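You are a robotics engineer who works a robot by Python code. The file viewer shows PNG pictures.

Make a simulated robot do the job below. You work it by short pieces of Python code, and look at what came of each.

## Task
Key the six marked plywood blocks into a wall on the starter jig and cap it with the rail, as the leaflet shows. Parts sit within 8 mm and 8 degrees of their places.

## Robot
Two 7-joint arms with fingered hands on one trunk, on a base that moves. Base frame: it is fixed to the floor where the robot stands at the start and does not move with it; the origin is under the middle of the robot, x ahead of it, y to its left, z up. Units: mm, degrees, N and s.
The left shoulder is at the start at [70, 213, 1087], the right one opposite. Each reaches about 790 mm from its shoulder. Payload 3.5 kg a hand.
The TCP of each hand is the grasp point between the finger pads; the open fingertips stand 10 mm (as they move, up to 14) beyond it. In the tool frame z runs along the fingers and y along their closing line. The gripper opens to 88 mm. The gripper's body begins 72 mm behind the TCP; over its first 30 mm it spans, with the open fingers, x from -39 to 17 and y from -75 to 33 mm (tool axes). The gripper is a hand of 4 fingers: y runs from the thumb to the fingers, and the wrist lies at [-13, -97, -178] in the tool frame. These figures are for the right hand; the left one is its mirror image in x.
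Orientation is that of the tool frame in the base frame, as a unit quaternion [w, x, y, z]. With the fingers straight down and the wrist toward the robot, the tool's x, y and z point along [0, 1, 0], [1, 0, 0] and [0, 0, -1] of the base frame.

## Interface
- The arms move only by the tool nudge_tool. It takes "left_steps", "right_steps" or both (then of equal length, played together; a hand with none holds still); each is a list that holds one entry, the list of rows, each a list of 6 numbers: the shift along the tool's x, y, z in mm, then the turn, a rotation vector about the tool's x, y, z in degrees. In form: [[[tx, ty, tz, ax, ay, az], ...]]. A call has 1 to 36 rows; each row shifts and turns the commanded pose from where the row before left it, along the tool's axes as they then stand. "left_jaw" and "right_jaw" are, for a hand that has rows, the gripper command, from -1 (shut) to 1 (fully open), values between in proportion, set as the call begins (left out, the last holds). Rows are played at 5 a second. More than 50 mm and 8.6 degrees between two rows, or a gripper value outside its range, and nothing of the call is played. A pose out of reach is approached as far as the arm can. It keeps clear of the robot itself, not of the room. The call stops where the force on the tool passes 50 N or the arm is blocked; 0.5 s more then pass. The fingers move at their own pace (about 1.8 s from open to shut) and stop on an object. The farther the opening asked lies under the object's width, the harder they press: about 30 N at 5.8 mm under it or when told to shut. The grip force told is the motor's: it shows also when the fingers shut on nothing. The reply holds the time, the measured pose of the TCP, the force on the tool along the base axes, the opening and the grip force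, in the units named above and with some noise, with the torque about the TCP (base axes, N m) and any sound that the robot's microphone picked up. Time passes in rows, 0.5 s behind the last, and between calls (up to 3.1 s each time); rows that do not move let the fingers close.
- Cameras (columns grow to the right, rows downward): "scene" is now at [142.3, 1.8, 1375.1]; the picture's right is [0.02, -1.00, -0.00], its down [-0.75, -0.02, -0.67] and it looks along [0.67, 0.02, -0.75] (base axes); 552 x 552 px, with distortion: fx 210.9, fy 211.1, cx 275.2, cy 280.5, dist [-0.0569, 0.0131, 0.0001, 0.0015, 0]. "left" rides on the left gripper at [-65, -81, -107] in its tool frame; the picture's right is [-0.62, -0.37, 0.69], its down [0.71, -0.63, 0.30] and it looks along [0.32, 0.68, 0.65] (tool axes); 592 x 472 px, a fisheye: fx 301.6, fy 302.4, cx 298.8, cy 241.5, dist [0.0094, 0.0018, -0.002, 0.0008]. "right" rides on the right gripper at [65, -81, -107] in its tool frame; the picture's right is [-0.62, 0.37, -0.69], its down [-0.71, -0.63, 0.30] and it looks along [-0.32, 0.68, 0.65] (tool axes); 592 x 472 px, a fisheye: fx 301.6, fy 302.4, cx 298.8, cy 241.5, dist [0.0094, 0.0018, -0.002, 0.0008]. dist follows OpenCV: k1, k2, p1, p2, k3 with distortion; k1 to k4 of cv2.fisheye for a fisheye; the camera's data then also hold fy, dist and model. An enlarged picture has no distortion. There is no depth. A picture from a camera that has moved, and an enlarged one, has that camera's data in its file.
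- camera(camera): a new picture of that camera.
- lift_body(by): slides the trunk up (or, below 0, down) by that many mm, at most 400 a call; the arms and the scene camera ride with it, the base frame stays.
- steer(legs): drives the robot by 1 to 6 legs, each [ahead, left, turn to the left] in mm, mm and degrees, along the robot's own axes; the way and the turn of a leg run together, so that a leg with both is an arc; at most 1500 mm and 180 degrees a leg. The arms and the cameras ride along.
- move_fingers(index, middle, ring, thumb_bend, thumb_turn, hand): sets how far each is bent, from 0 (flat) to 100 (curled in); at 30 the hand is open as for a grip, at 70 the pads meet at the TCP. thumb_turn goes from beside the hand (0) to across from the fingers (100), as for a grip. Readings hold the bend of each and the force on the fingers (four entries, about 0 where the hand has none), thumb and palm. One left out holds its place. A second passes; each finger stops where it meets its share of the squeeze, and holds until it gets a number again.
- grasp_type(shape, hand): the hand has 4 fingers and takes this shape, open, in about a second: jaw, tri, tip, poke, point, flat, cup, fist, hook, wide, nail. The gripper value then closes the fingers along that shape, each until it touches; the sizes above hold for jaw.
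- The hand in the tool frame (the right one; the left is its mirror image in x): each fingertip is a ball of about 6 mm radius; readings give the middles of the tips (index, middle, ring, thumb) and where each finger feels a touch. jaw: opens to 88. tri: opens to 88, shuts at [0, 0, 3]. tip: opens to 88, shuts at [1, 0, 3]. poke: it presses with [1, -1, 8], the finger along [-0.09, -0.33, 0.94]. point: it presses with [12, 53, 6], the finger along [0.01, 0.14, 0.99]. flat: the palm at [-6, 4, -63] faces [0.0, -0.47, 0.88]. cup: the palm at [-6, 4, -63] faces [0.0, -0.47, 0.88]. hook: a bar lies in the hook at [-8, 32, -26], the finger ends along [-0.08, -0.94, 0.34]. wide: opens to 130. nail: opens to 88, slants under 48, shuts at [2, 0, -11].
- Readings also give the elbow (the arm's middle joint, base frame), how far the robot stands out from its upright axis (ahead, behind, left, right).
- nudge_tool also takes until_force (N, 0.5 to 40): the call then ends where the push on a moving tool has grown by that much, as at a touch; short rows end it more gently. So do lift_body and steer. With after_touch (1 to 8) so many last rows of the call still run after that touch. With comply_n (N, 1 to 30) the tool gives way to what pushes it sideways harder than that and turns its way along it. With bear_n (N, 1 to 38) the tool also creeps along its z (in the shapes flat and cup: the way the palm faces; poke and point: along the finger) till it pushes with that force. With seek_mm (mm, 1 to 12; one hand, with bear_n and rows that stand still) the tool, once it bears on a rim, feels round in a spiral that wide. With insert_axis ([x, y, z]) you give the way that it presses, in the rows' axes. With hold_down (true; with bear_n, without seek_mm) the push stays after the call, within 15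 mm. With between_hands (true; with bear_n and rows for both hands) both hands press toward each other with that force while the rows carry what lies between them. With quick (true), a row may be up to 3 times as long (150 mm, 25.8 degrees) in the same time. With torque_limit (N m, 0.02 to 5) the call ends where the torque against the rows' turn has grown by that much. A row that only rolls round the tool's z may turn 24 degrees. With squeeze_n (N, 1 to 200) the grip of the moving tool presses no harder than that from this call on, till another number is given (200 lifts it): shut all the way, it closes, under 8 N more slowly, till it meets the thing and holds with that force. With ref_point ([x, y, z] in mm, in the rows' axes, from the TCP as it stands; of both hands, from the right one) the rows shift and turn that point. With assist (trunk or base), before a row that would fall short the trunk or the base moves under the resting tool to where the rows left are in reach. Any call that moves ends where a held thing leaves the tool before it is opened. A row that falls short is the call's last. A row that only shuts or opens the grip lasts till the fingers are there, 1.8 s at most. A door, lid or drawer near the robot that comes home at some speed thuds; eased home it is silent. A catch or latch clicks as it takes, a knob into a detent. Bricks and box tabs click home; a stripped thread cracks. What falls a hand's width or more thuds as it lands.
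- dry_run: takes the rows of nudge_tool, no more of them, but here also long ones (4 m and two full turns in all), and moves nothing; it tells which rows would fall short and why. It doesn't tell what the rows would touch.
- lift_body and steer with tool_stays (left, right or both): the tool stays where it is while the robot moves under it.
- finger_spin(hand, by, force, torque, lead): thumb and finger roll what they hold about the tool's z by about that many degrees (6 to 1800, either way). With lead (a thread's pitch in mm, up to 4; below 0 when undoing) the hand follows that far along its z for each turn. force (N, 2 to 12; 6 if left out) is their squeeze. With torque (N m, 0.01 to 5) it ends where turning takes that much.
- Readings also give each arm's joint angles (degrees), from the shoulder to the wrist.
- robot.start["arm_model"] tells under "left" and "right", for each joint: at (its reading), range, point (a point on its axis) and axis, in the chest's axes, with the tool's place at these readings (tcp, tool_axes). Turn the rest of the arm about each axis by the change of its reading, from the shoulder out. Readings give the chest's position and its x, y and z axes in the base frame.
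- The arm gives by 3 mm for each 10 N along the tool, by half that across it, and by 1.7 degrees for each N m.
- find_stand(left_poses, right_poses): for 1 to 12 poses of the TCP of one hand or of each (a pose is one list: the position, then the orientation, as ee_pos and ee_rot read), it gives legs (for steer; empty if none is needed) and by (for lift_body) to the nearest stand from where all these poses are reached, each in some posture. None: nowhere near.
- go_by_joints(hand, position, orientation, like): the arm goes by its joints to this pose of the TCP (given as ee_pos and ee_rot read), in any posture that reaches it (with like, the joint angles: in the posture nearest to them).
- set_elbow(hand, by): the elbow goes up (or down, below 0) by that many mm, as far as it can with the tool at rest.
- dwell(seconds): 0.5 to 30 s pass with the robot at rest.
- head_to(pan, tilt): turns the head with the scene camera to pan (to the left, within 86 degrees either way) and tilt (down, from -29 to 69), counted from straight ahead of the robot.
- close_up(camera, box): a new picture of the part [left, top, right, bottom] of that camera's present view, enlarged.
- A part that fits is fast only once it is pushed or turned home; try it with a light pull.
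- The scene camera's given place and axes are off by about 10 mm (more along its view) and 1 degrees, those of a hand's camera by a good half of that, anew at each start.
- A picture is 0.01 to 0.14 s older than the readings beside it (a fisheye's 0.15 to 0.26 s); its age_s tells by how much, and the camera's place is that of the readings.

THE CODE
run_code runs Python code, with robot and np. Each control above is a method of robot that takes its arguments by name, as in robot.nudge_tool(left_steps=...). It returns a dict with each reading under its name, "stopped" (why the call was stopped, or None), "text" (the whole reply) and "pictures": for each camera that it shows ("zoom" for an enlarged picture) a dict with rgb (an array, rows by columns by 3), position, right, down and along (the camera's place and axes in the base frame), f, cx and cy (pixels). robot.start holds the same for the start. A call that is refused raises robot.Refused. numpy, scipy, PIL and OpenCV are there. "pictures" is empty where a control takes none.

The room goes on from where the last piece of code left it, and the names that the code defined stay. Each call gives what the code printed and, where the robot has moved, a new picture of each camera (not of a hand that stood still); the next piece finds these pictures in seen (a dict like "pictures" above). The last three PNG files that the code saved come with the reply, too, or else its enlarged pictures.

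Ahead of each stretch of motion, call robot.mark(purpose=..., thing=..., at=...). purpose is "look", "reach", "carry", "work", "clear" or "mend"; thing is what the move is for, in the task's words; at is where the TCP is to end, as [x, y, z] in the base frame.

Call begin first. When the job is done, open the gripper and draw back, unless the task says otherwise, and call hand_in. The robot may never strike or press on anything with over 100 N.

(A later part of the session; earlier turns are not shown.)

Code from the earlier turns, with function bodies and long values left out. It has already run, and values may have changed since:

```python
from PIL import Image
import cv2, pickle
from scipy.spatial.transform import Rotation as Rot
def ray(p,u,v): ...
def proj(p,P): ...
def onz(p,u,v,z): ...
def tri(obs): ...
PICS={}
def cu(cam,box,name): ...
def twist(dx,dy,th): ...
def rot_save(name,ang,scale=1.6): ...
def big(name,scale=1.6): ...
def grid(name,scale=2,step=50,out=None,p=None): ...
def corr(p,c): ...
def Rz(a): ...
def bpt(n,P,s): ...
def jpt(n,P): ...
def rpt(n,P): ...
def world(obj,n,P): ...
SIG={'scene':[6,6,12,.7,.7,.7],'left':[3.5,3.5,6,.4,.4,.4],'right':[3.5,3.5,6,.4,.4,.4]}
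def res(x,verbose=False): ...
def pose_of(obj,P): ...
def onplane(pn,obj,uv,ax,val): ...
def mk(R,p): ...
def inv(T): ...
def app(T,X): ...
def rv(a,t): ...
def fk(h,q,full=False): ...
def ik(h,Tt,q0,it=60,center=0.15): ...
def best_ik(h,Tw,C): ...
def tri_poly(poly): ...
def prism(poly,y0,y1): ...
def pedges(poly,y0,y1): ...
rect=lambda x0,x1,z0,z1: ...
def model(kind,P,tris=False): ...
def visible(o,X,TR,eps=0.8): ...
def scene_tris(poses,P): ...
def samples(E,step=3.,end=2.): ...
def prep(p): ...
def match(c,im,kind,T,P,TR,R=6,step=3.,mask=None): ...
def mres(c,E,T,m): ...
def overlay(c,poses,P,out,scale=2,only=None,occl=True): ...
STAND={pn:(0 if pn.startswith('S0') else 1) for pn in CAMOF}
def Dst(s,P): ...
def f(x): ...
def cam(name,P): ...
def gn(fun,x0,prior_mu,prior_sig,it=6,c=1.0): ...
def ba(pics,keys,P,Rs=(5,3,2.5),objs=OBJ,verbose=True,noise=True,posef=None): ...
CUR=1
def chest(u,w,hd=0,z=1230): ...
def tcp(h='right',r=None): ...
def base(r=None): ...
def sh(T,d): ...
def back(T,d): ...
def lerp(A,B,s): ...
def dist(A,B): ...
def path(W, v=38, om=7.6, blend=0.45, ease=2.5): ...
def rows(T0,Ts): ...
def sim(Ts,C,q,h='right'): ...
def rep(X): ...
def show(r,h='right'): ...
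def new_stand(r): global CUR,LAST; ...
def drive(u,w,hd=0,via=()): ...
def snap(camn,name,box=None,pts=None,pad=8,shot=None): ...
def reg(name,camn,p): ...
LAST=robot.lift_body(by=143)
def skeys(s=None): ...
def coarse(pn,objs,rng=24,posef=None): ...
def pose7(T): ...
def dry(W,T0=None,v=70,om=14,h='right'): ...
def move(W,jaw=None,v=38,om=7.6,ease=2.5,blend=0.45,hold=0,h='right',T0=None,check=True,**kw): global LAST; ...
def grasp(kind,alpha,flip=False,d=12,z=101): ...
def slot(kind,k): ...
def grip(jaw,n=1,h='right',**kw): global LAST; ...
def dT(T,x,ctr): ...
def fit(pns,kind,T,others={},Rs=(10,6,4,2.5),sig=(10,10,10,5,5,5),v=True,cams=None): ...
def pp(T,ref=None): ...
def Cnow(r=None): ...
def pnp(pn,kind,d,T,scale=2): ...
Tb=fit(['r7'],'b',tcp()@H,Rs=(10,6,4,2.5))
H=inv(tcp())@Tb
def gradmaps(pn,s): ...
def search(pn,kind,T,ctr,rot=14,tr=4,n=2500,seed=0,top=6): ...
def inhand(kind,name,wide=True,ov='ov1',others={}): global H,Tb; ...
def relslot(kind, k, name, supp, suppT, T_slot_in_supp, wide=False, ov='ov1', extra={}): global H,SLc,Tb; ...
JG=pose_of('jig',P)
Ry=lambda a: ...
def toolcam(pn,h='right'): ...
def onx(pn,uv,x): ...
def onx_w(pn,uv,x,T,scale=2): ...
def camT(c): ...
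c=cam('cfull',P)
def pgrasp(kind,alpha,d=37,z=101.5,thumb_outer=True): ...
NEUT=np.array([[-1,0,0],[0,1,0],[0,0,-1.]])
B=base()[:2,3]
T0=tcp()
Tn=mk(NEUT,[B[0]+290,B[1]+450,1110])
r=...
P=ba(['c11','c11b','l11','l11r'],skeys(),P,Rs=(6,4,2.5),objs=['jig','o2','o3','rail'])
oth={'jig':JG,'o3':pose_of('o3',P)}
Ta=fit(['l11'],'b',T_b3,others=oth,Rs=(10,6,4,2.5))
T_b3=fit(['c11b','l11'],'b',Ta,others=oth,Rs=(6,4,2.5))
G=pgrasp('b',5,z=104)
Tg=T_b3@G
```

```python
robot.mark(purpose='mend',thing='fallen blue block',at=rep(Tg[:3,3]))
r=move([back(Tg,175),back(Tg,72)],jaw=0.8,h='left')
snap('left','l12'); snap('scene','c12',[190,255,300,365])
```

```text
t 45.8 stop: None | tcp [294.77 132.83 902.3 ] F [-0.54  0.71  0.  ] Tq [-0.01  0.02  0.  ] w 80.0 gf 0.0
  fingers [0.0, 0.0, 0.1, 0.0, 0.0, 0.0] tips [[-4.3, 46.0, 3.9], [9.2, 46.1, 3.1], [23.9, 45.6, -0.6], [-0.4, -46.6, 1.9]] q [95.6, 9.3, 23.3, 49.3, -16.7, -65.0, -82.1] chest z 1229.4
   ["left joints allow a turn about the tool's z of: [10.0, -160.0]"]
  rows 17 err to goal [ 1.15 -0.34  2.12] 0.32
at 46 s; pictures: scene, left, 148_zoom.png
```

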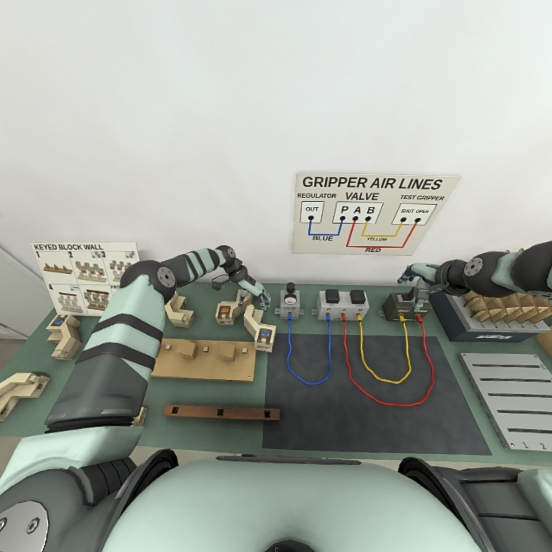

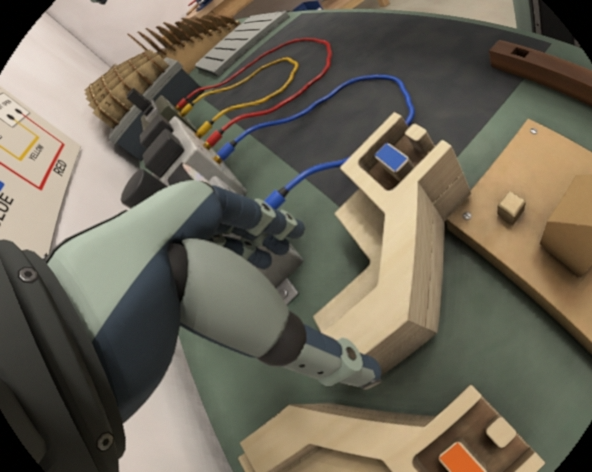

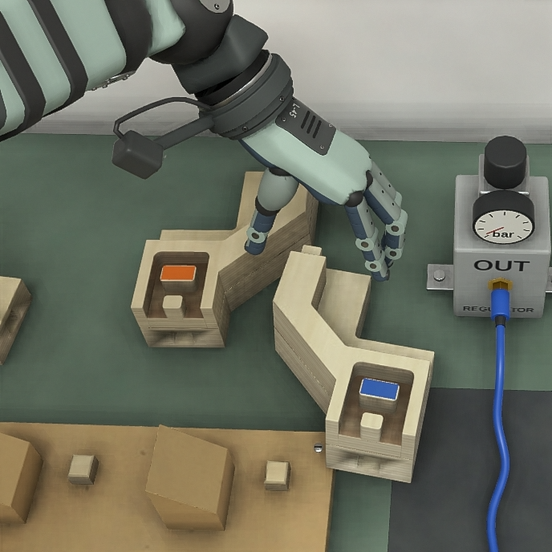

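```python
def posef(o,Q,pn):
    early=STAND[pn]<=2
    if o=='o3' and early: return None
    if o=='b3': return pose_of(o,Q) if (early and pn not in('r5','r6')) else None
    return pose_of(o,Q)
camk=[c+str(i) for c in SIG for i in range(6)]
sts=sorted(set(STAND.values()))
keys_=camk+sum([skeys(s) for s in sts],[])+['T','o3x','o3y','o3r','px1']
pics=['b3S','jigS','b3L','jigL','o1R','jigR','S0right','S0left','c2a','c2b','r2a','r2b','l2a','r3','c7','l7','r9','c11','l11','l11r','l12','c12']
Pold=dict(P)
P=ba(pics,keys_,P,Rs=(8,4,2.5),objs=['b1','b2','b3','o1','o2','o3','jig','rail'],posef=posef)
print({k:(round(float(P[k]),2),round(float(P[k]-Pold[k]),2),round(float(ba.sd[k]),2)) for k in keys_})
oth={'jig':pose_of('jig',P),'o3':pose_of('o3',P)}; JG=oth['jig']
Ta=fit(['c12'],'b',T_b3,others=oth,Rs=(8,5,2.5)); print(pp(Ta,T_b3))
Ta=fit(['l12'],'b',T_b3,others=oth,Rs=(8,5,2.5)); print(pp(Ta,T_b3))
T_b3=fit(['c12','l12'],'b',Ta,others=oth,Rs=(5,3,2.5)); Tg=T_b3@G
print('goal in tool',(inv(tcp('left'))@Tg)[:3,3])
c=cam('c12',P); overlay(c,{'b':T_b3,**oth},P,'ov1'); im=np.array(Image.open('ov1.png'))
for X in LAST['left_fingertips']:
    u,v=(proj(c,app(tcp('left'),X))[0]+.5)*2; cv2.circle(im,(int(u),int(v)),3,(255,255,0),-1)
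Image.fromarray(im).save('ov1.png')
c=cam('l12',P); overlay(c,{'b':T_b3,**oth},P,'ov2'); im=np.array(Image.open('ov2.png'))
for X in LAST['left_fingertips']:
    u,v=(proj(c,app(tcp('left'),X))[0]+.5)*2; cv2.circle(im,(int(u),int(v)),3,(255,255,0),-1)
Image.fromarray(im).save('ov2.png')
```

```text
b3S ['b2 0.09(13)', 'b3 0.17(244)', 'o1 0.13(309)', 'o2 0.19(115)', 'jig 0.16(265)']
jigS ['o1 0.11(250)', 'o2 0.15(293)', 'jig 0.14(617)', 'rail 0.18(169)']
b3L ['b1 0.34(64)', 'b2 0.20(24)', 'b3 0.25(268)', 'o1 0.18(53)', 'jig 0.11(106)']
jigL ['o1 0.20(82)', 'o2 0.19(275)', 'jig 0.18(450)']
o1R ['b1 0.31(20)', 'b2 0.29(282)', 'b3 0.21(260)', 'o1 0.16(331)', 'o2 0.23(312)', 'jig 0.18(460)', 'rail 0.33(25)']
jigR ['o1 0.32(120)', 'o2 0.20(312)', 'jig 0.19(558)', 'rail 0.14(107)']
S0right ['b1 0.18(190)', 'b2 0.28(161)', 'b3 0.25(176)', 'o1 0.15(142)', 'o2 0.28(48)', 'jig 0.15(343)', 'rail 0.26(209)']
S0left ['b2 0.21(169)', 'b3 0.22(219)', 'o1 0.22(83)', 'o2 0.27(137)', 'jig 0.27(451)']
c2a ['b3 0.13(260)', 'o1 0.15(301)', 'o2 0.17(127)', 'jig 0.12(437)', 'rail 0.24(35)']
c2b ['o1 0.13(242)', 'o2 0.14(301)', 'jig 0.12(726)', 'rail 0.15(234)']
r2a ['b2 0.35(229)', 'b3 0.15(309)', 'o1 0.17(132)', 'jig 0.18(73)']
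r2b ['o1 0.28(84)', 'o2 0.18(254)', 'jig 0.12(482)', 'rail 0.16(20)']
l2a ['b1 0.34(193)', 'b2 0.26(192)', 'b3 0.21(100)', 'o2 0.25(178)', 'jig 0.10(29)']
r3 ['b1 0.17(206)', 'b2 0.37(52)', 'b3 0.14(139)', 'o1 0.21(20)']
c7 ['o1 0.16(358)', 'o2 0.16(339)', 'o3 0.26(134)', 'jig 0.13(665)', 'rail 0.13(336)']
l7 ['b1 0.28(57)', 'b2 0.24(147)', 'o1 0.32(180)', 'o2 0.18(207)', 'o3 0.36(93)', 'jig 0.24(342)']
r9 ['b1 0.35(172)', 'o1 0.26(160)', 'o2 0.48(63)', 'o3 0.24(135)', 'jig 0.16(299)', 'rail 0.19(73)']
c11 ['o1 0.24(167)', 'o2 0.13(323)', 'o3 0.12(291)', 'jig 0.16(738)', 'rail 0.19(301)']
l11 ['o1 0.26(190)', 'o2 0.26(261)', 'o3 0.22(306)', 'jig 0.20(705)', 'rail 0.38(138)']
l11r ['o2 0.31(185)', 'o3 0.26(186)', 'jig 0.33(269)']
l12 ['o3 0.16(102)', 'jig 0.10(116)', 'rail 0.17(55)']
c12 ['o2 0.21(27)', 'o3 0.12(230)', 'jig 0.16(260)']
{'scene0': (-6.61, 0.74, 0.45), 'scene1': (3.82, 0.06, 0.42), 'scene2': (-7.11, -0.22, 0.47), 'scene3': (-1.46, -0.03, 0.04), 'scene4': (-0.8, -0.06, 0.06), 'scene5': (0.43, -0.05, 0.06), 'left0': (-3.1, 0.41, 0.39), 'left1': (3.97, -0.23, 0.34), 'left2': (1.85, 0.04, 0.43), 'left3': (-0.08, -0.13, 0.05), 'left4': (-0.21, -0.04, 0.05), 'left5': (0.34, -0.14, 0.05), 'right0': (-0.28, 0.35, 0.35), 'right1': (-0.69, 0.07, 0.27), 'right2': (4.28, 0.37, 0.48), 'right3': (0.58, 0.11, 0.05), 'right4': (-0.66, -0.08, 0.04), 'right5': (-0.12, -0.11, 0.05), 's0x': (0.55, -0.27, 0.4), 's0y': (-3.67, 1.56, 0.71), 's0r': (-0.11, -0.16, 0.08), 's1x': (-0.91, -1.31, 0.58), 's1y': (-6.02, 0.06, 0.35), 's1r': (-0.24, -0.13, 0.07), 's2x': (0.32, -0.92, 0.55), 's2y': (-2.78, 0.01, 0.31), 's2r': (-0.11, -0.12, 0.07), 's3x': (0.21, -1.5, 0.61), 's3y': (-5.99, -0.23, 0.4), 's3r': (-0.06, -0.13, 0.07), 's4x': (1.82, -1.58, 0.64), 's4y': (-5.24, -0.09, 0.35), 's4r':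 (-0.13, -0.1, 0.07), 'T': (800.33, -0.02, 0.46), 'o3x': (182.3, -1.02, 0.09), 'o3y': (108.35, 0.62, 0.09), 'o3r': (1.28, -0.52, 0.05), 'px1': (307.08, -0.42, 0.09)}
fit b dx [-0.31  0.23  0.25 -0.03  0.04  0.02] sd [0.09 0.33 0.62 0.11 0.1  0.05] [('c12', 495, 518, 0.16)]
d [-0.28  0.24  0.28] rot [-0.03  0.04  0.02]
fit b dx [-0.37  0.63  0.09 -0.08 -0.16 -0.17] sd [0.12 0.07 0.24 0.14 0.11 0.08] [('l12', 381, 460, 0.17)]
d [-0.67  0.56  0.28] rot [-0.08 -0.16 -0.17]
fit b dx [ 0.05 -0.12 -0.17  0.11  0.15  0.15] sd [0.04 0.05 0.09 0.07 0.07 0.04] [('c12', 484, 518, 0.17), ('l12', 383, 460, 0.2)]
goal in tool [ 0.95 -1.01 74.03]
at 46 s; pictures: ov1.png, ov2.png
```

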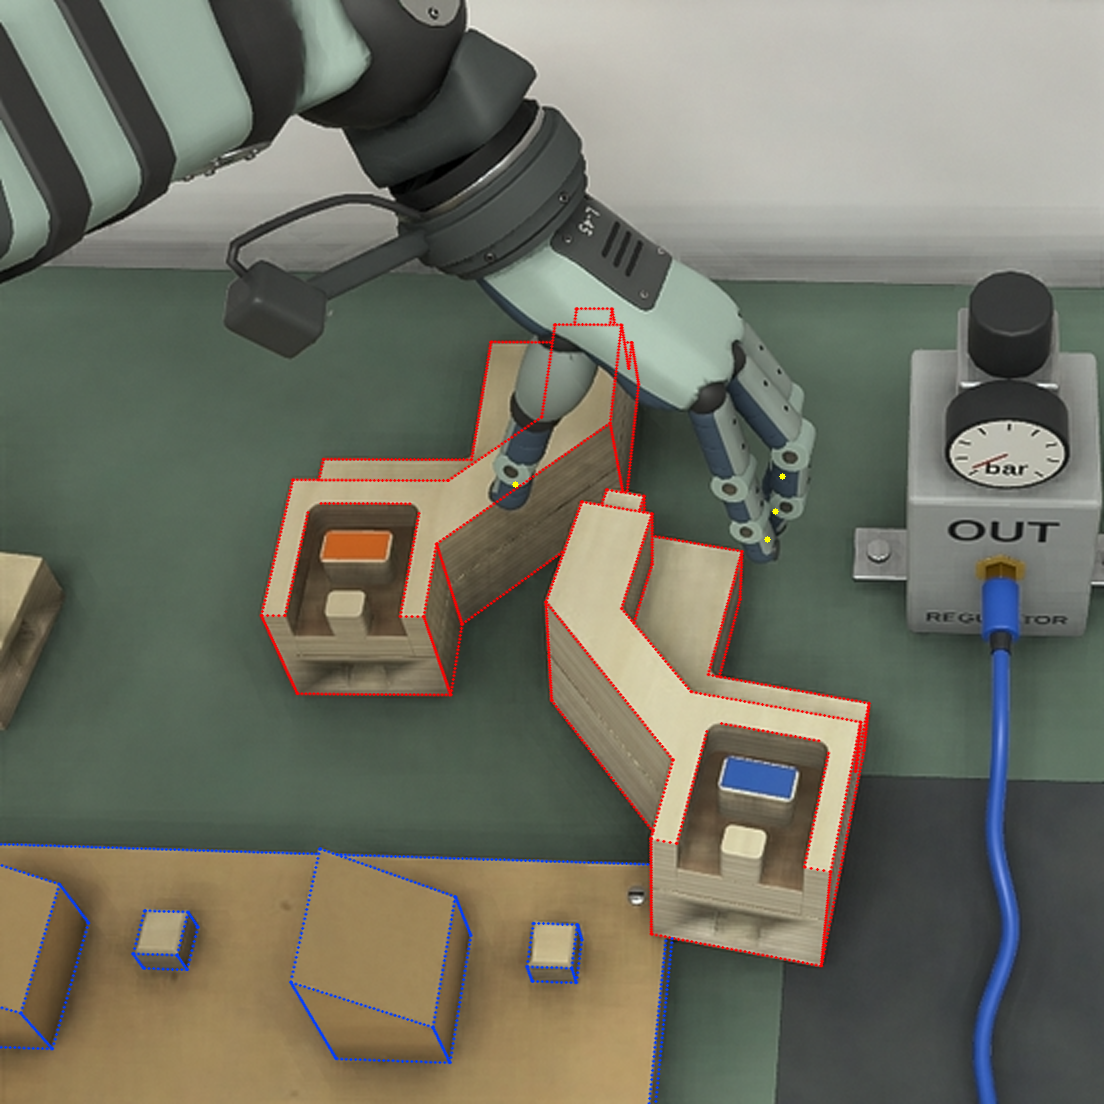

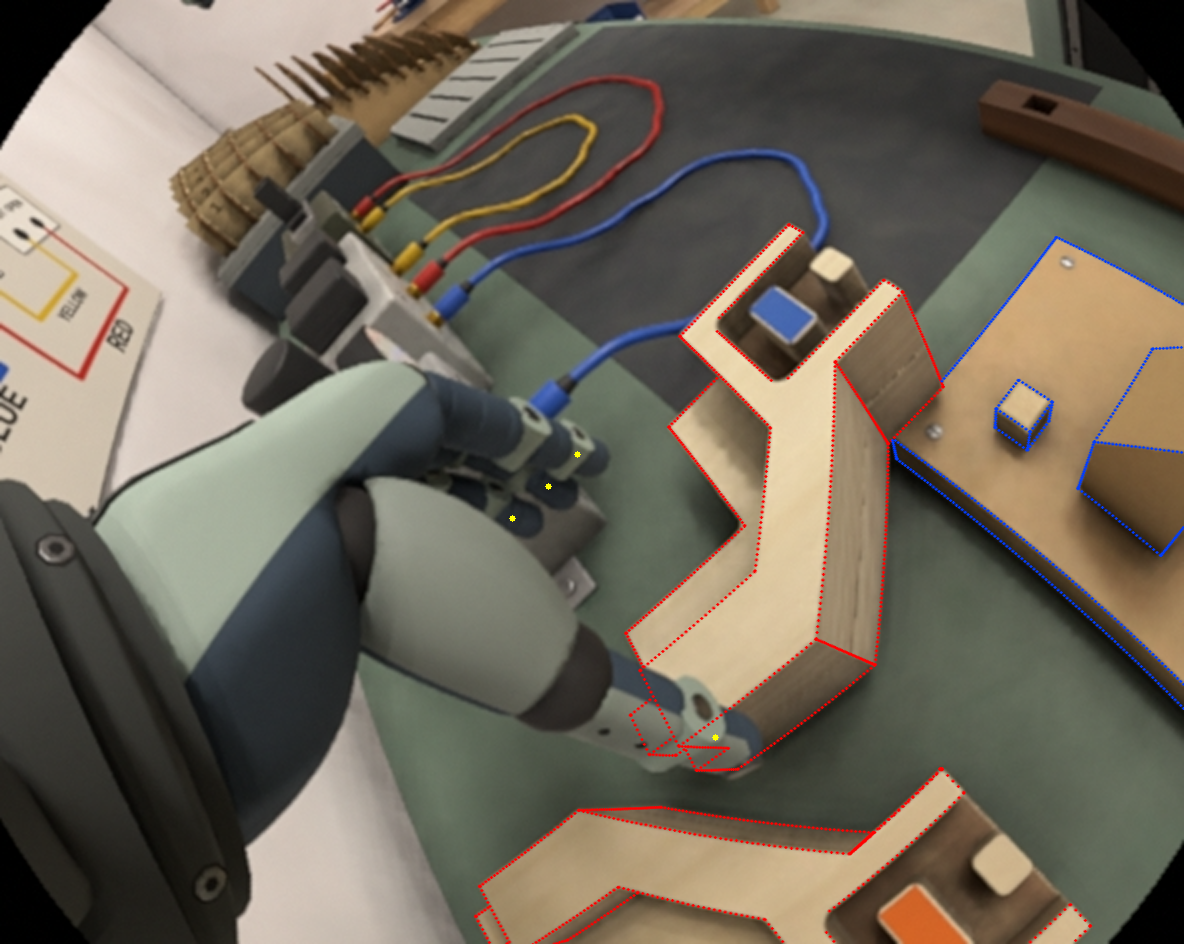

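```python
def tips_ov(pn,h,out,r=None,scale=2):
    r=r or LAST; c=cam(pn,P); im=cv2.resize(c['rgb'],None,fx=scale,fy=scale,interpolation=cv2.INTER_CUBIC); T=tcp(h,r)
    for X in r[h+'_fingertips']:
        W=app(T,X); u,v=(proj(c,W)[0]+.5)*scale-.5; dv=W-c['position']; n1=np.cross(dv,[0,0,1.]); n1/=np.linalg.norm(n1); n2=np.cross(dv,n1); n2/=np.linalg.norm(n2)
        pts=(proj(c,[W+6*(np.cos(a)*n1+np.sin(a)*n2) for a in np.linspace(0,6.3,30)])+.5)*scale-.5
        cv2.polylines(im,[pts.round().astype(np.int32)],True,(255,255,0),1,cv2.LINE_AA); cv2.circle(im,(int(u),int(v)),2,(255,255,0),-1)
    Image.fromarray(im).save(out+'.png')
snap('left','lt',[210,190,410,400]); tips_ov('lt','left','ov1')
snap('right','rt',[200,200,420,430]); tips_ov('rt','right','ov2')
snap('scene','ct',[228,272,280,324]); tips_ov('ct','left','ov3')
```

```text
at 46 s; pictures: ov1.png, ov2.png, ov3.png
```

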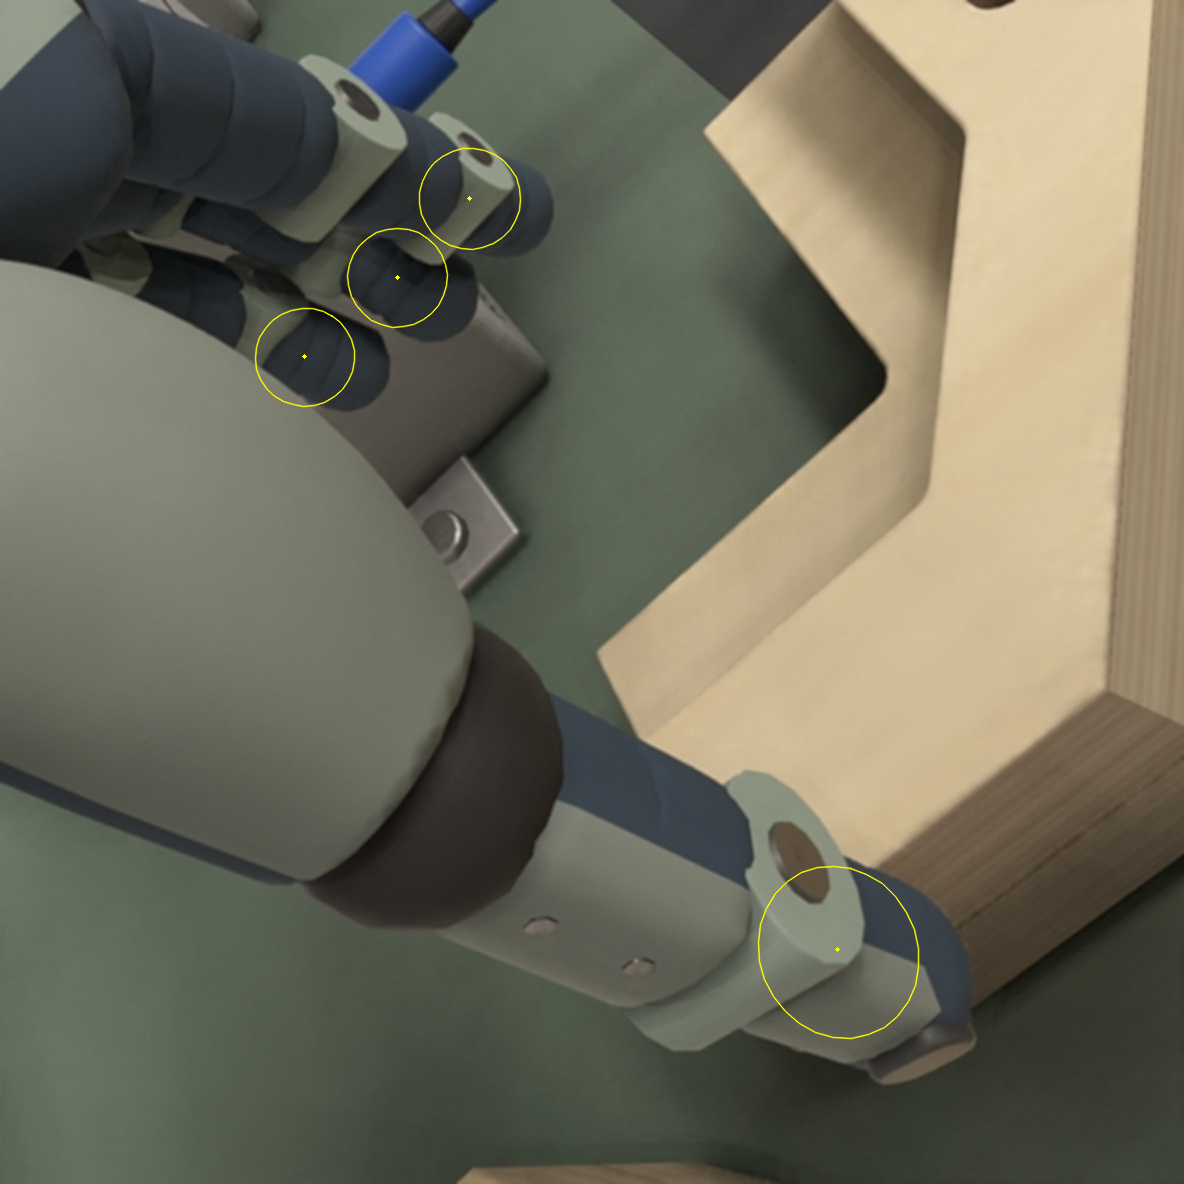

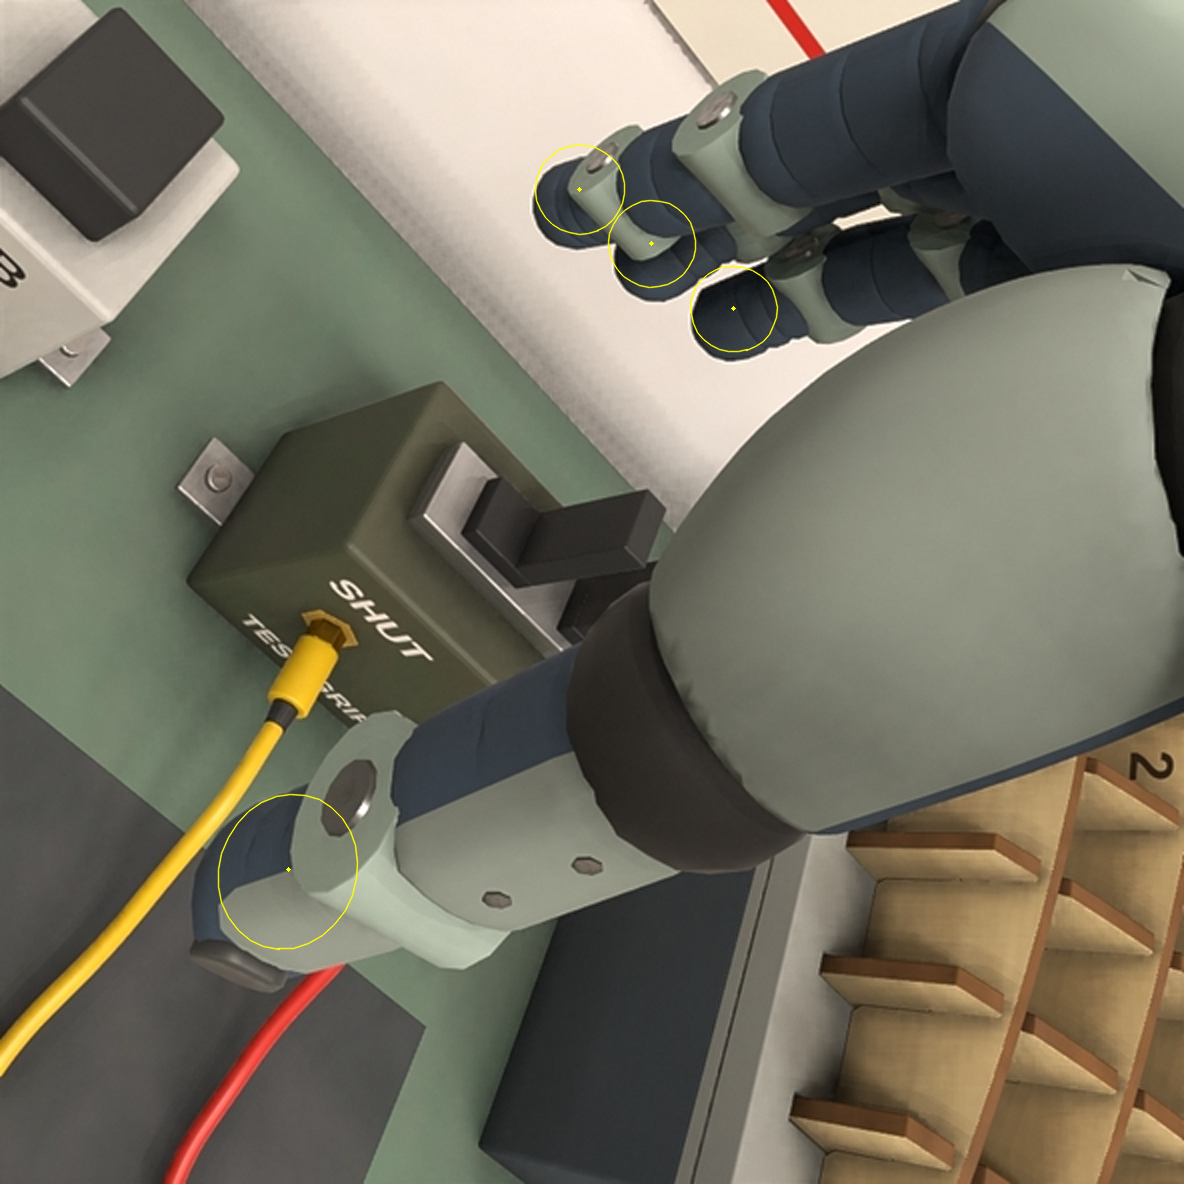

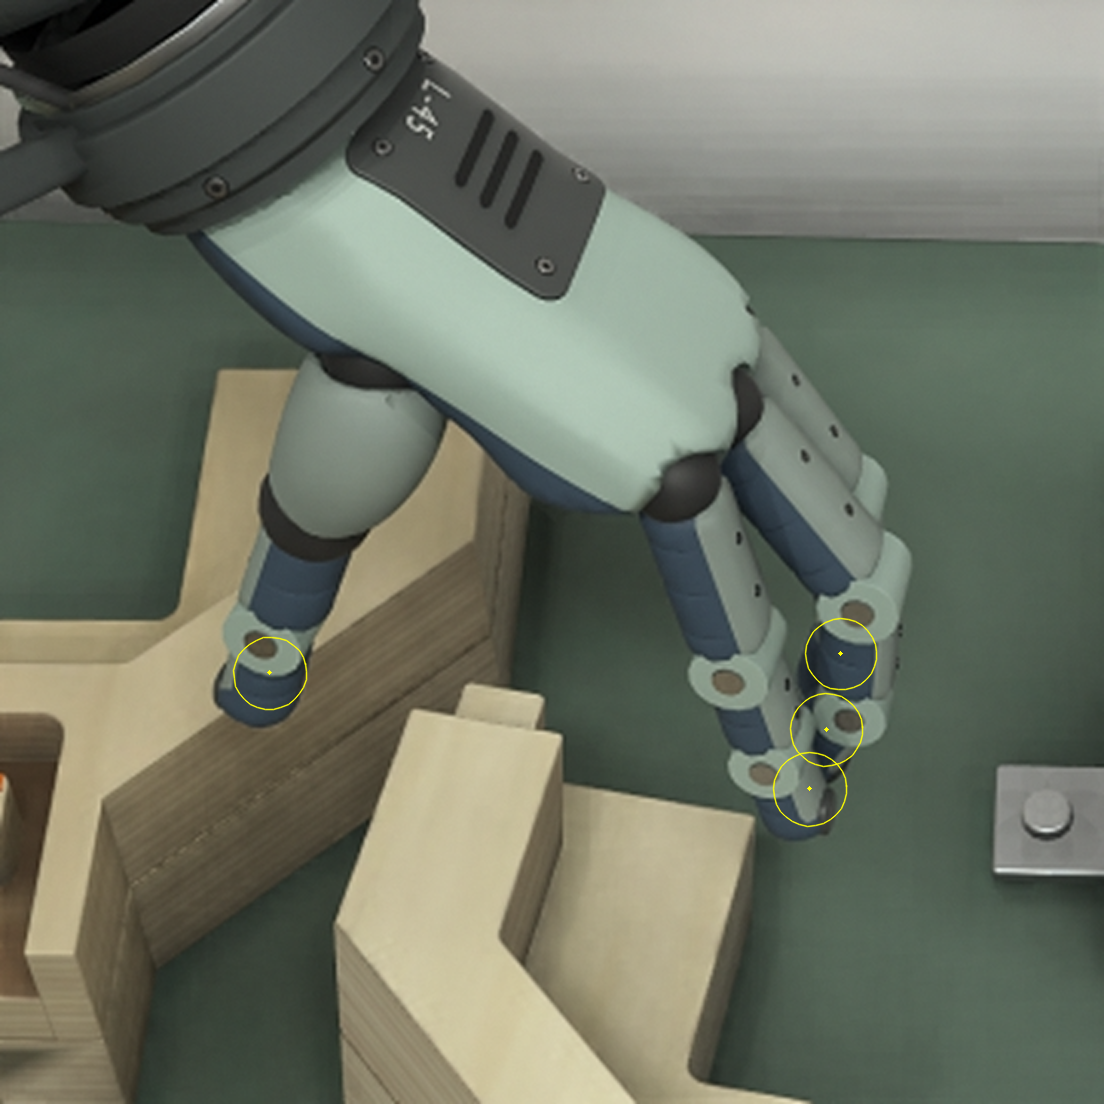

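```python
DEL={'left':mk(np.eye(3),[-1.7,-2.2,2.3]),'right':mk(np.eye(3),[-0.7,-1.0,1.0])}
def tcp(h=None,r=None):
    h=h or HAND; r=r or LAST; q=r[h+'_ee_rot']; return Dst(CUR,P)@mk(Rot.from_quat([q[1],q[2],q[3],q[0]]).as_matrix(),r[h+'_ee_pos'])@DEL[h]
HAND='left'
def hrows(h,T0,Ts): D=inv(DEL[h]); return rows(T0@D,[T@D for T in Ts])
def dry(W,T0=None,v=70,om=14,h=None):
    h=h or HAND; T0=tcp(h) if T0 is None else T0; Ts=path([T0]+W,v=v,om=om,ease=1); t=robot.dry_run(**{h+'_steps':[hrows(h,T0,Ts)]})['text']
    return '%d rows: '%len(Ts)+t.split('\n')[0][:330]
def show(r,h=None):
    h=h or HAND; T=tcp(h,r); R=Dst(CUR,P)[:3,:3]
    print('t',r['clock'],'stop:',r['stopped'],'| tcp',T[:3,3],'F',R@r[h+'_force'],'Tq',R@r[h+'_torque'],'w',r[h+'_grip_width'],'gf',r[h+'_gripper_force'], 'meanF',R@r[h+'_mean force'] if h+'_mean force' in r else '')
    print('  fingers',r[h+'_finger forces'],'tips',r[h+'_fingertips'],'q',r[h+'_joint angles'],'chest z',r['chest position'][2])
    known=('clock','left_','right_','trunk','robot x','stands','chest','head pan','left joints','right joints')
    ex=[l for l in r['text'].split('\n') if not l.startswith(known) or l.startswith(h+'_touch')]
    if ex: print('  ',ex)
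def move(W,jaw=None,v=38,om=7.6,ease=2.5,blend=0.45,hold=0,h=None,T0=None,check=True,**kw):
    global LAST
    h=h or HAND; T0=tcp(h) if T0 is None else T0; Ts=path([T0]+W,v=v,om=om,ease=ease,blend=blend); rw=hrows(h,T0,Ts)+[[0.]*6]*hold
    if check:
        t=robot.dry_run(**{h+'_steps':[rw[:36]]})['text'].split('\n')[0]
        if 'every row' not in t: print('NOT MOVED',t); return None
    for i in range(0,len(rw),36):
        a={h+'_steps':[rw[i:i+36]]}; a.update(kw)
        if jaw is not None: a[h+'_jaw']=jaw
        LAST=robot.nudge_tool(**a)
        if LAST['stopped']: break
    show(LAST,h); print('  rows',len(rw),'err to goal',(tcp(h)[:3,3]-W[-1][:3,3]),round(dist(tcp(h),W[-1])[1],2)); return LAST
def grip(jaw,n=1,h=None,**kw):
    global LAST
    h=h or HAND; LAST=robot.nudge_tool(**{h+'_steps':[[[0.]*6]*n],h+'_jaw':jaw},**kw); show(LAST,h); return LAST
def contacts():
    tt=[t for t in (LAST.get(HAND+'_touch') or []) if t is not None and len(t)==3]
    if tt: print('contacts',app(inv(H),tt).round(1).tolist())
    print('tips',app(inv(H),LAST[HAND+'_fingertips']).round(1).tolist())
def inhand(kind,name,wide=True,ov='ov1',others={},rot=10):
    global H,Tb
    snap(HAND,name); T=tcp()@H
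    if wide: T=search(name,kind,T,tcp()[:3,3],rot=rot)
    Tb=fit([name],kind,T,others=others,Rs=(6,4,2.5)); H1=H.copy(); H=inv(tcp())@Tb
    print('in-hand turn',np.degrees(Rot.from_matrix(H[:3,:3]@H1[:3,:3].T).as_rotvec()),'| block',pp(Tb)); contacts()
    if ov: overlay(cam(name,P),{kind:Tb,**others},P,ov)
G=pgrasp('b',5,d=38,z=104); Tg=T_b3@G
robot.mark(purpose='mend',thing='fallen blue block',at=rep(Tg[:3,3]))
r=move([back(Tg,45),Tg],v=12)
if r and not r['stopped'] and dist(tcp(),Tg)[0]<3 and np.linalg.norm(r['left_force'])<3 and max(r['left_finger forces'])<1:
    grip(-1); H=inv(tcp())@T_b3; inhand('b','l13',wide=False,others=oth); print(pp(Tb,T_b3))
```

```text
t 47.8 stop: None | tcp [285.17 116.42 827.19] F [-0.57  0.3  -0.2 ] Tq [-0.    0.01  0.02] w 80.0 gf 0.1 meanF 
  fingers [0.0, 0.1, 0.0, 0.1, 0.1, 0.0] tips [[-4.3, 46.0, 3.9], [9.2, 46.1, 3.1], [23.9, 45.6, -0.6], [-0.4, -46.6, 1.9]] q [84.6, 7.8, 22.7, 41.0, -17.6, -63.4, -85.3] chest z 1229.4
  rows 8 err to goal [-1.96 -0.7  -2.09] 0.41
t 48.9 stop: None | tcp [285.45 116.58 827.39] F [ 0.35 -0.24  0.  ] Tq [-0.01  0.02 -0.04] w 63.8 gf 15.9 meanF [ 0.29  0.12 -0.17]
  fingers [0.0, 1.6, 1.5, 0.0, 2.7, 0.0] tips [[-4.3, 46.0, 3.9], [8.9, 33.8, 2.8], [23.1, 33.6, -0.6], [0.3, -34.7, 2.4]] q [84.6, 7.8, 22.7, 41.0, -17.6, -63.4, -85.3] chest z 1229.4
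   ['left_touch: [-, [9.3, 28.5, 2.9], [23.0, 28.8, 0.6], [0.5, -30.4, 2.9]]']
fit b dx [ 3.21  1.2  -1.06  0.12  2.12 -0.57] sd [0.11 0.05 0.14 0.1  0.08 0.07] [('l13', 359, 419, 0.23)]
in-hand turn [ 2.19 -0.15  0.05] | block p [336.74   9.29 847.91] rot [-98.23  10.98  -1.54]
contacts [[-35.3, 13.5, 110.7], [-35.0, 12.4, 124.5], [-94.2, 15.1, 102.1]]
tips [[-17.9, 12.6, 97.0], [-30.0, 13.2, 110.3], [-30.3, 11.0, 124.7], [-98.6, 14.7, 101.9]]
d [ 2.49  0.93 -2.21] rot [ 0.12  2.12 -0.57]
at 49 s; pictures: scene, left, ov1.png
```

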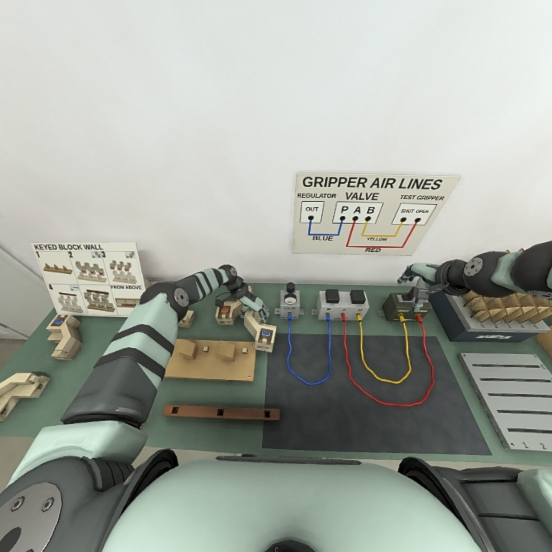

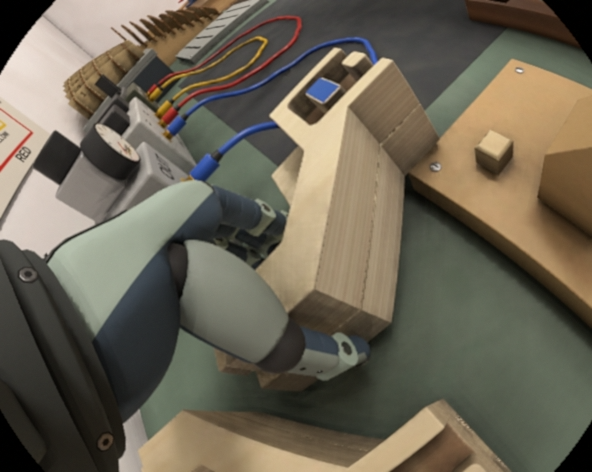

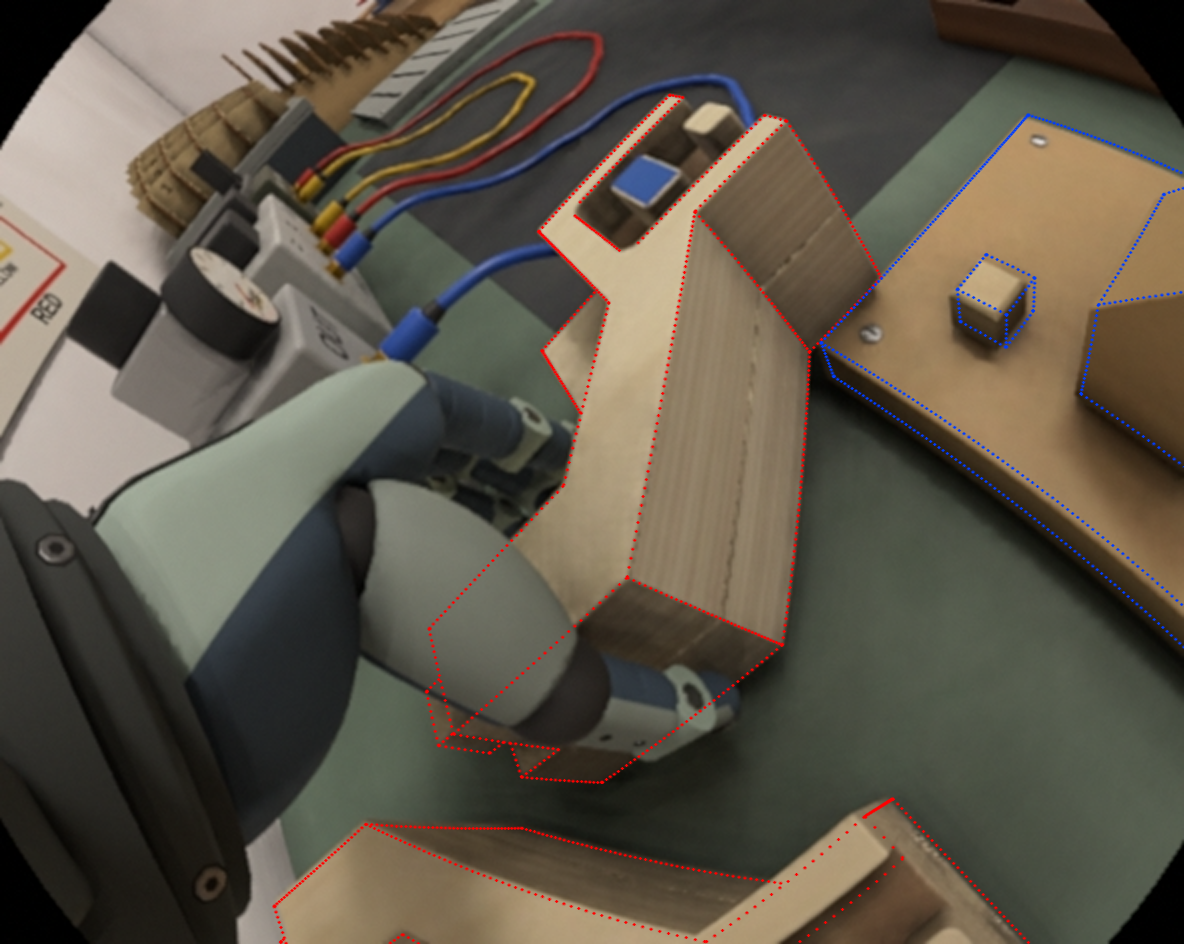

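```python
LAST=robot.dwell(seconds=0.5); show(LAST); print(LAST['left_bend'])
inhand('b','l13',wide=False,others=oth); print(pp(Tb,T_b3))
snap('scene','ct',[228,282,284,345]); tips_ov('ct','left','ov3')
```

```text
t 49.4 stop: None | tcp [285.57 115.99 826.98] F [-0.39  0.43  0.3 ] Tq [-0.03 -0.15 -0.05] w 54.4 gf 30.0 meanF [-0.46 -0.41  0.08]
  fingers [13.7, 10.1, 3.6, 0.0, 26.4, 0.0] tips [[-5.2, 36.9, 6.2], [10.0, 35.2, 3.3], [22.6, 34.3, -0.6], [-0.6, -30.3, 3.0]] q [84.5, 7.9, 22.8, 41.1, -17.7, -63.4, -85.4] chest z 1229.4
   ['left_touch: [[-5.6, 32.9, -6.2], [10.0, 32.0, 2.1], [23.3, 30.6, 0.1], [-0.8, -27.8, 4.2]]']
[39.0, 43.0, 44.0, 50.0, 99.0]
fit b dx [ 4.08 -2.73 -0.41  6.19 -1.57  1.52] sd [0.13 0.08 0.17 0.18 0.13 0.11] [('l13', 255, 443, 0.48)]
in-hand turn [-1.1   6.27 -1.6 ] | block p [343.04   6.59 838.27] rot [-92.17   8.38  -1.48]
contacts [[-35.6, 3.8, 97.7], [-35.8, 15.0, 111.4], [-36.7, 15.7, 124.8], [-95.9, 16.5, 102.3]]
tips [[-31.4, 15.9, 95.5], [-32.6, 16.1, 111.0], [-33.1, 14.7, 124.2], [-98.4, 15.4, 102.8]]
d [  8.79  -1.76 -11.84] rot [6.22 0.32 0.92]
at 49 s; pictures: scene, left, ov1.png, ov3.png
```

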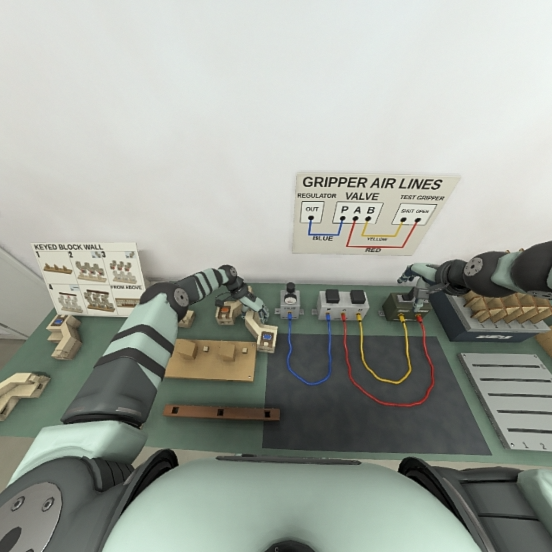

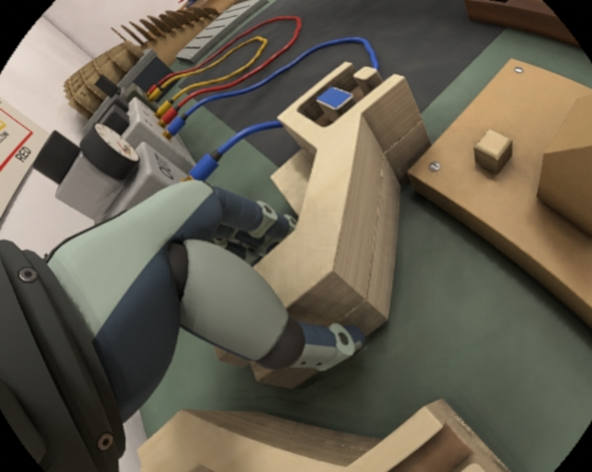

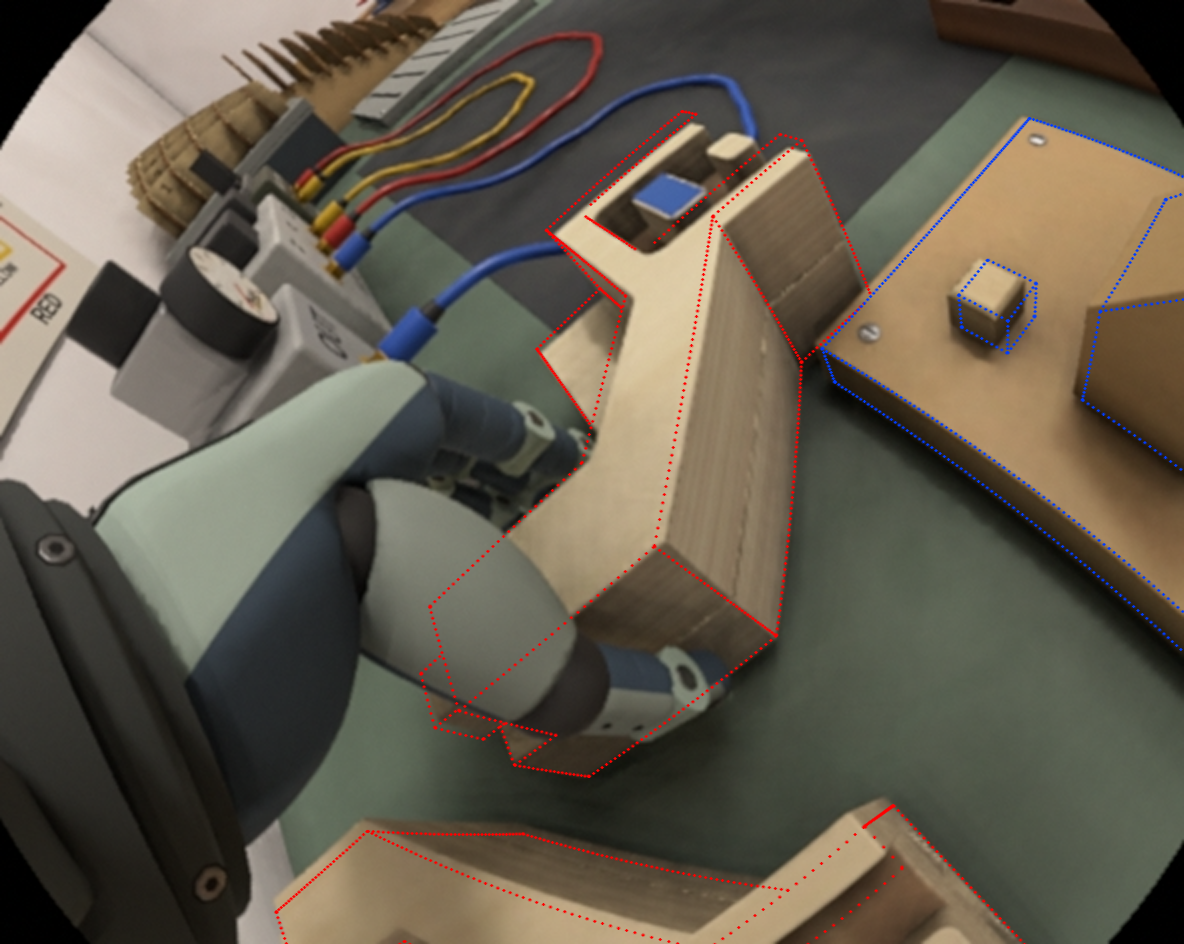

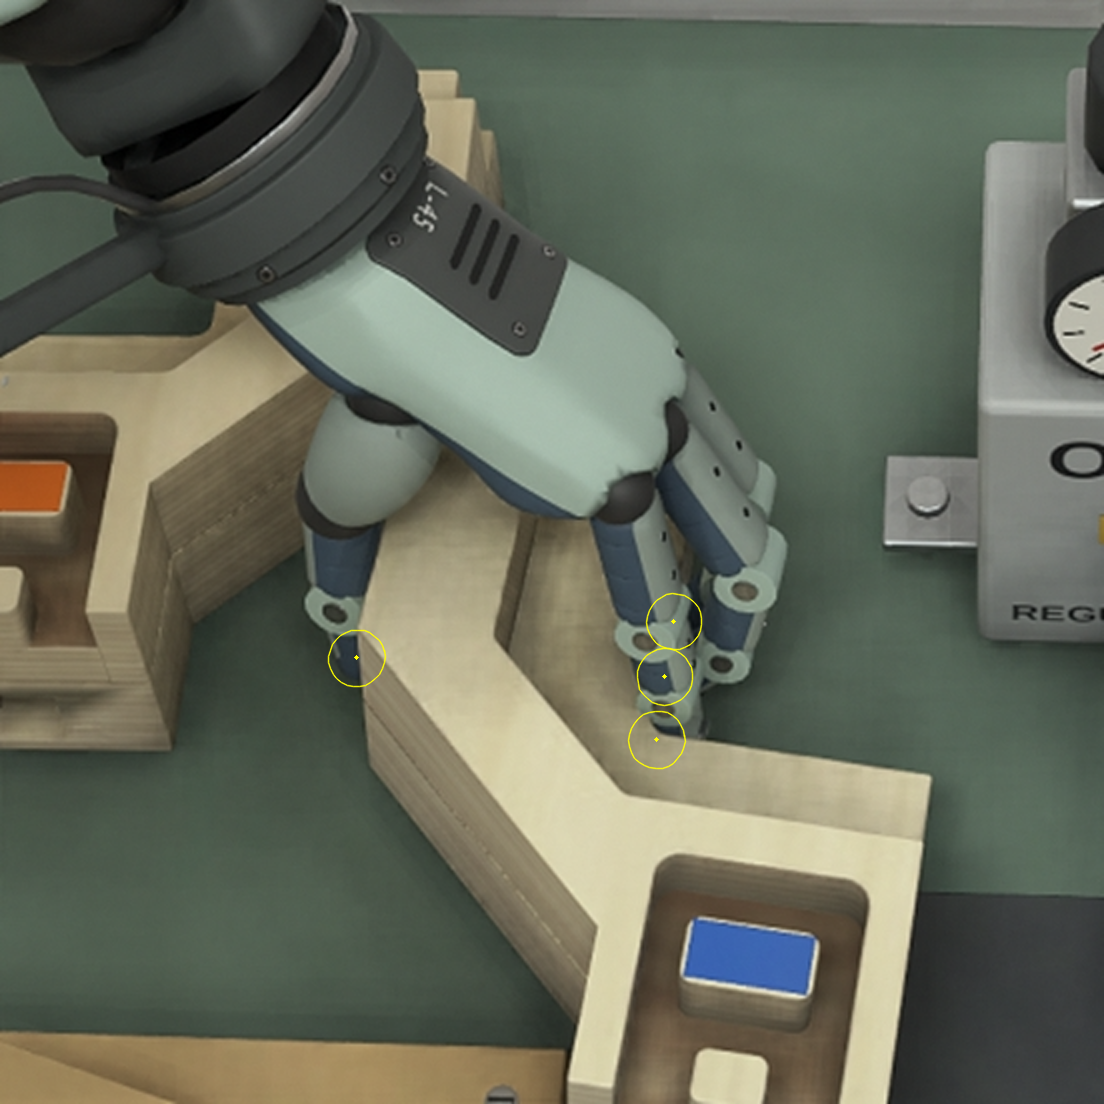

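```python
inhand('b','l13',wide=True,others=oth,rot=5); print(pp(Tb,T_b3))
X=app(Tb,model('b',P).reshape(-1,3)); print('lowest',X[:,2].min(),[ (n,app(Tb,bpt(n,P,1)).round(1)) for n in('T0','T1','T6','T4')])
Tj=fit(['l13'],'j',JG,others={'b':Tb},Rs=(8,5,2.5)); print('jig',pp(Tj,JG))
Ts_=fit(['ct'],'b',Tb,others=oth,Rs=(12,8,5,2.5)); print('scene',pp(Ts_,Tb))
print(tcp()[:3,3], LAST['left_ee_pos'], PICS['l13']['position'], PICS['l13']['age_s'])
print(inv(tcp())@camT(cam('l13',P)))
```

```text
fit b dx [ 0.04 -0.09 -0.01 -0.37 -0.18 -0.14] sd [0.11 0.05 0.14 0.09 0.07 0.06] [('l13', 367, 437, 0.22)]
in-hand turn [ 0.37  2.45 -0.5 ] | block p [343.91   6.58 832.3 ] rot [-89.69   8.23  -0.97]
contacts [[-36.1, 2.3, 97.6], [-36.1, 14.1, 110.8], [-36.9, 15.3, 124.3], [-96.3, 15.6, 102.2]]
tips [[-31.8, 14.3, 94.9], [-32.9, 15.2, 110.4], [-33.3, 14.4, 123.6], [-98.8, 14.5, 102.8]]
d [  9.66  -1.77 -17.82] rot [8.73 0.44 1.21]
lowest 800.4232404413067 [('T0', array([312. ,   9.8, 805.3])), ('T1', array([371.1,   3.8, 800.5])), ('T6', array([267.9, 164.6, 810. ])), ('T4', array([326.8, 158.6, 805.2]))]
fit j dx [ 3.08  0.5  -0.89  0.01 -0.24 -0.07] sd [0.14 0.27 0.48 0.12 0.13 0.09] [('l13', 269, 280, 0.15)]
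jig d [ 3.15  0.63 -1.34] rot [ 0.01 -0.24 -0.07]
fit b dx [-2.68 -0.51  0.82 -0.09  0.09  0.39] sd [0.11 0.36 0.7  0.11 0.11 0.05] [('ct', 274, 393, 0.2)]
scene d [-2.08 -0.33  0.91] rot [-0.09  0.09  0.39]
[285.57 115.99 826.98] [1252.3, -15.8, 828.7] [1170.6  -27.6  953.9] 0.189
[[  -0.61    0.72    0.33  -58.69]
 [  -0.37   -0.63    0.68  -77.2 ]
 [   0.7     0.3     0.65 -111.02]
 [   0.      0.      0.      1.  ]]
at 49 s; pictures: ov1.png
```

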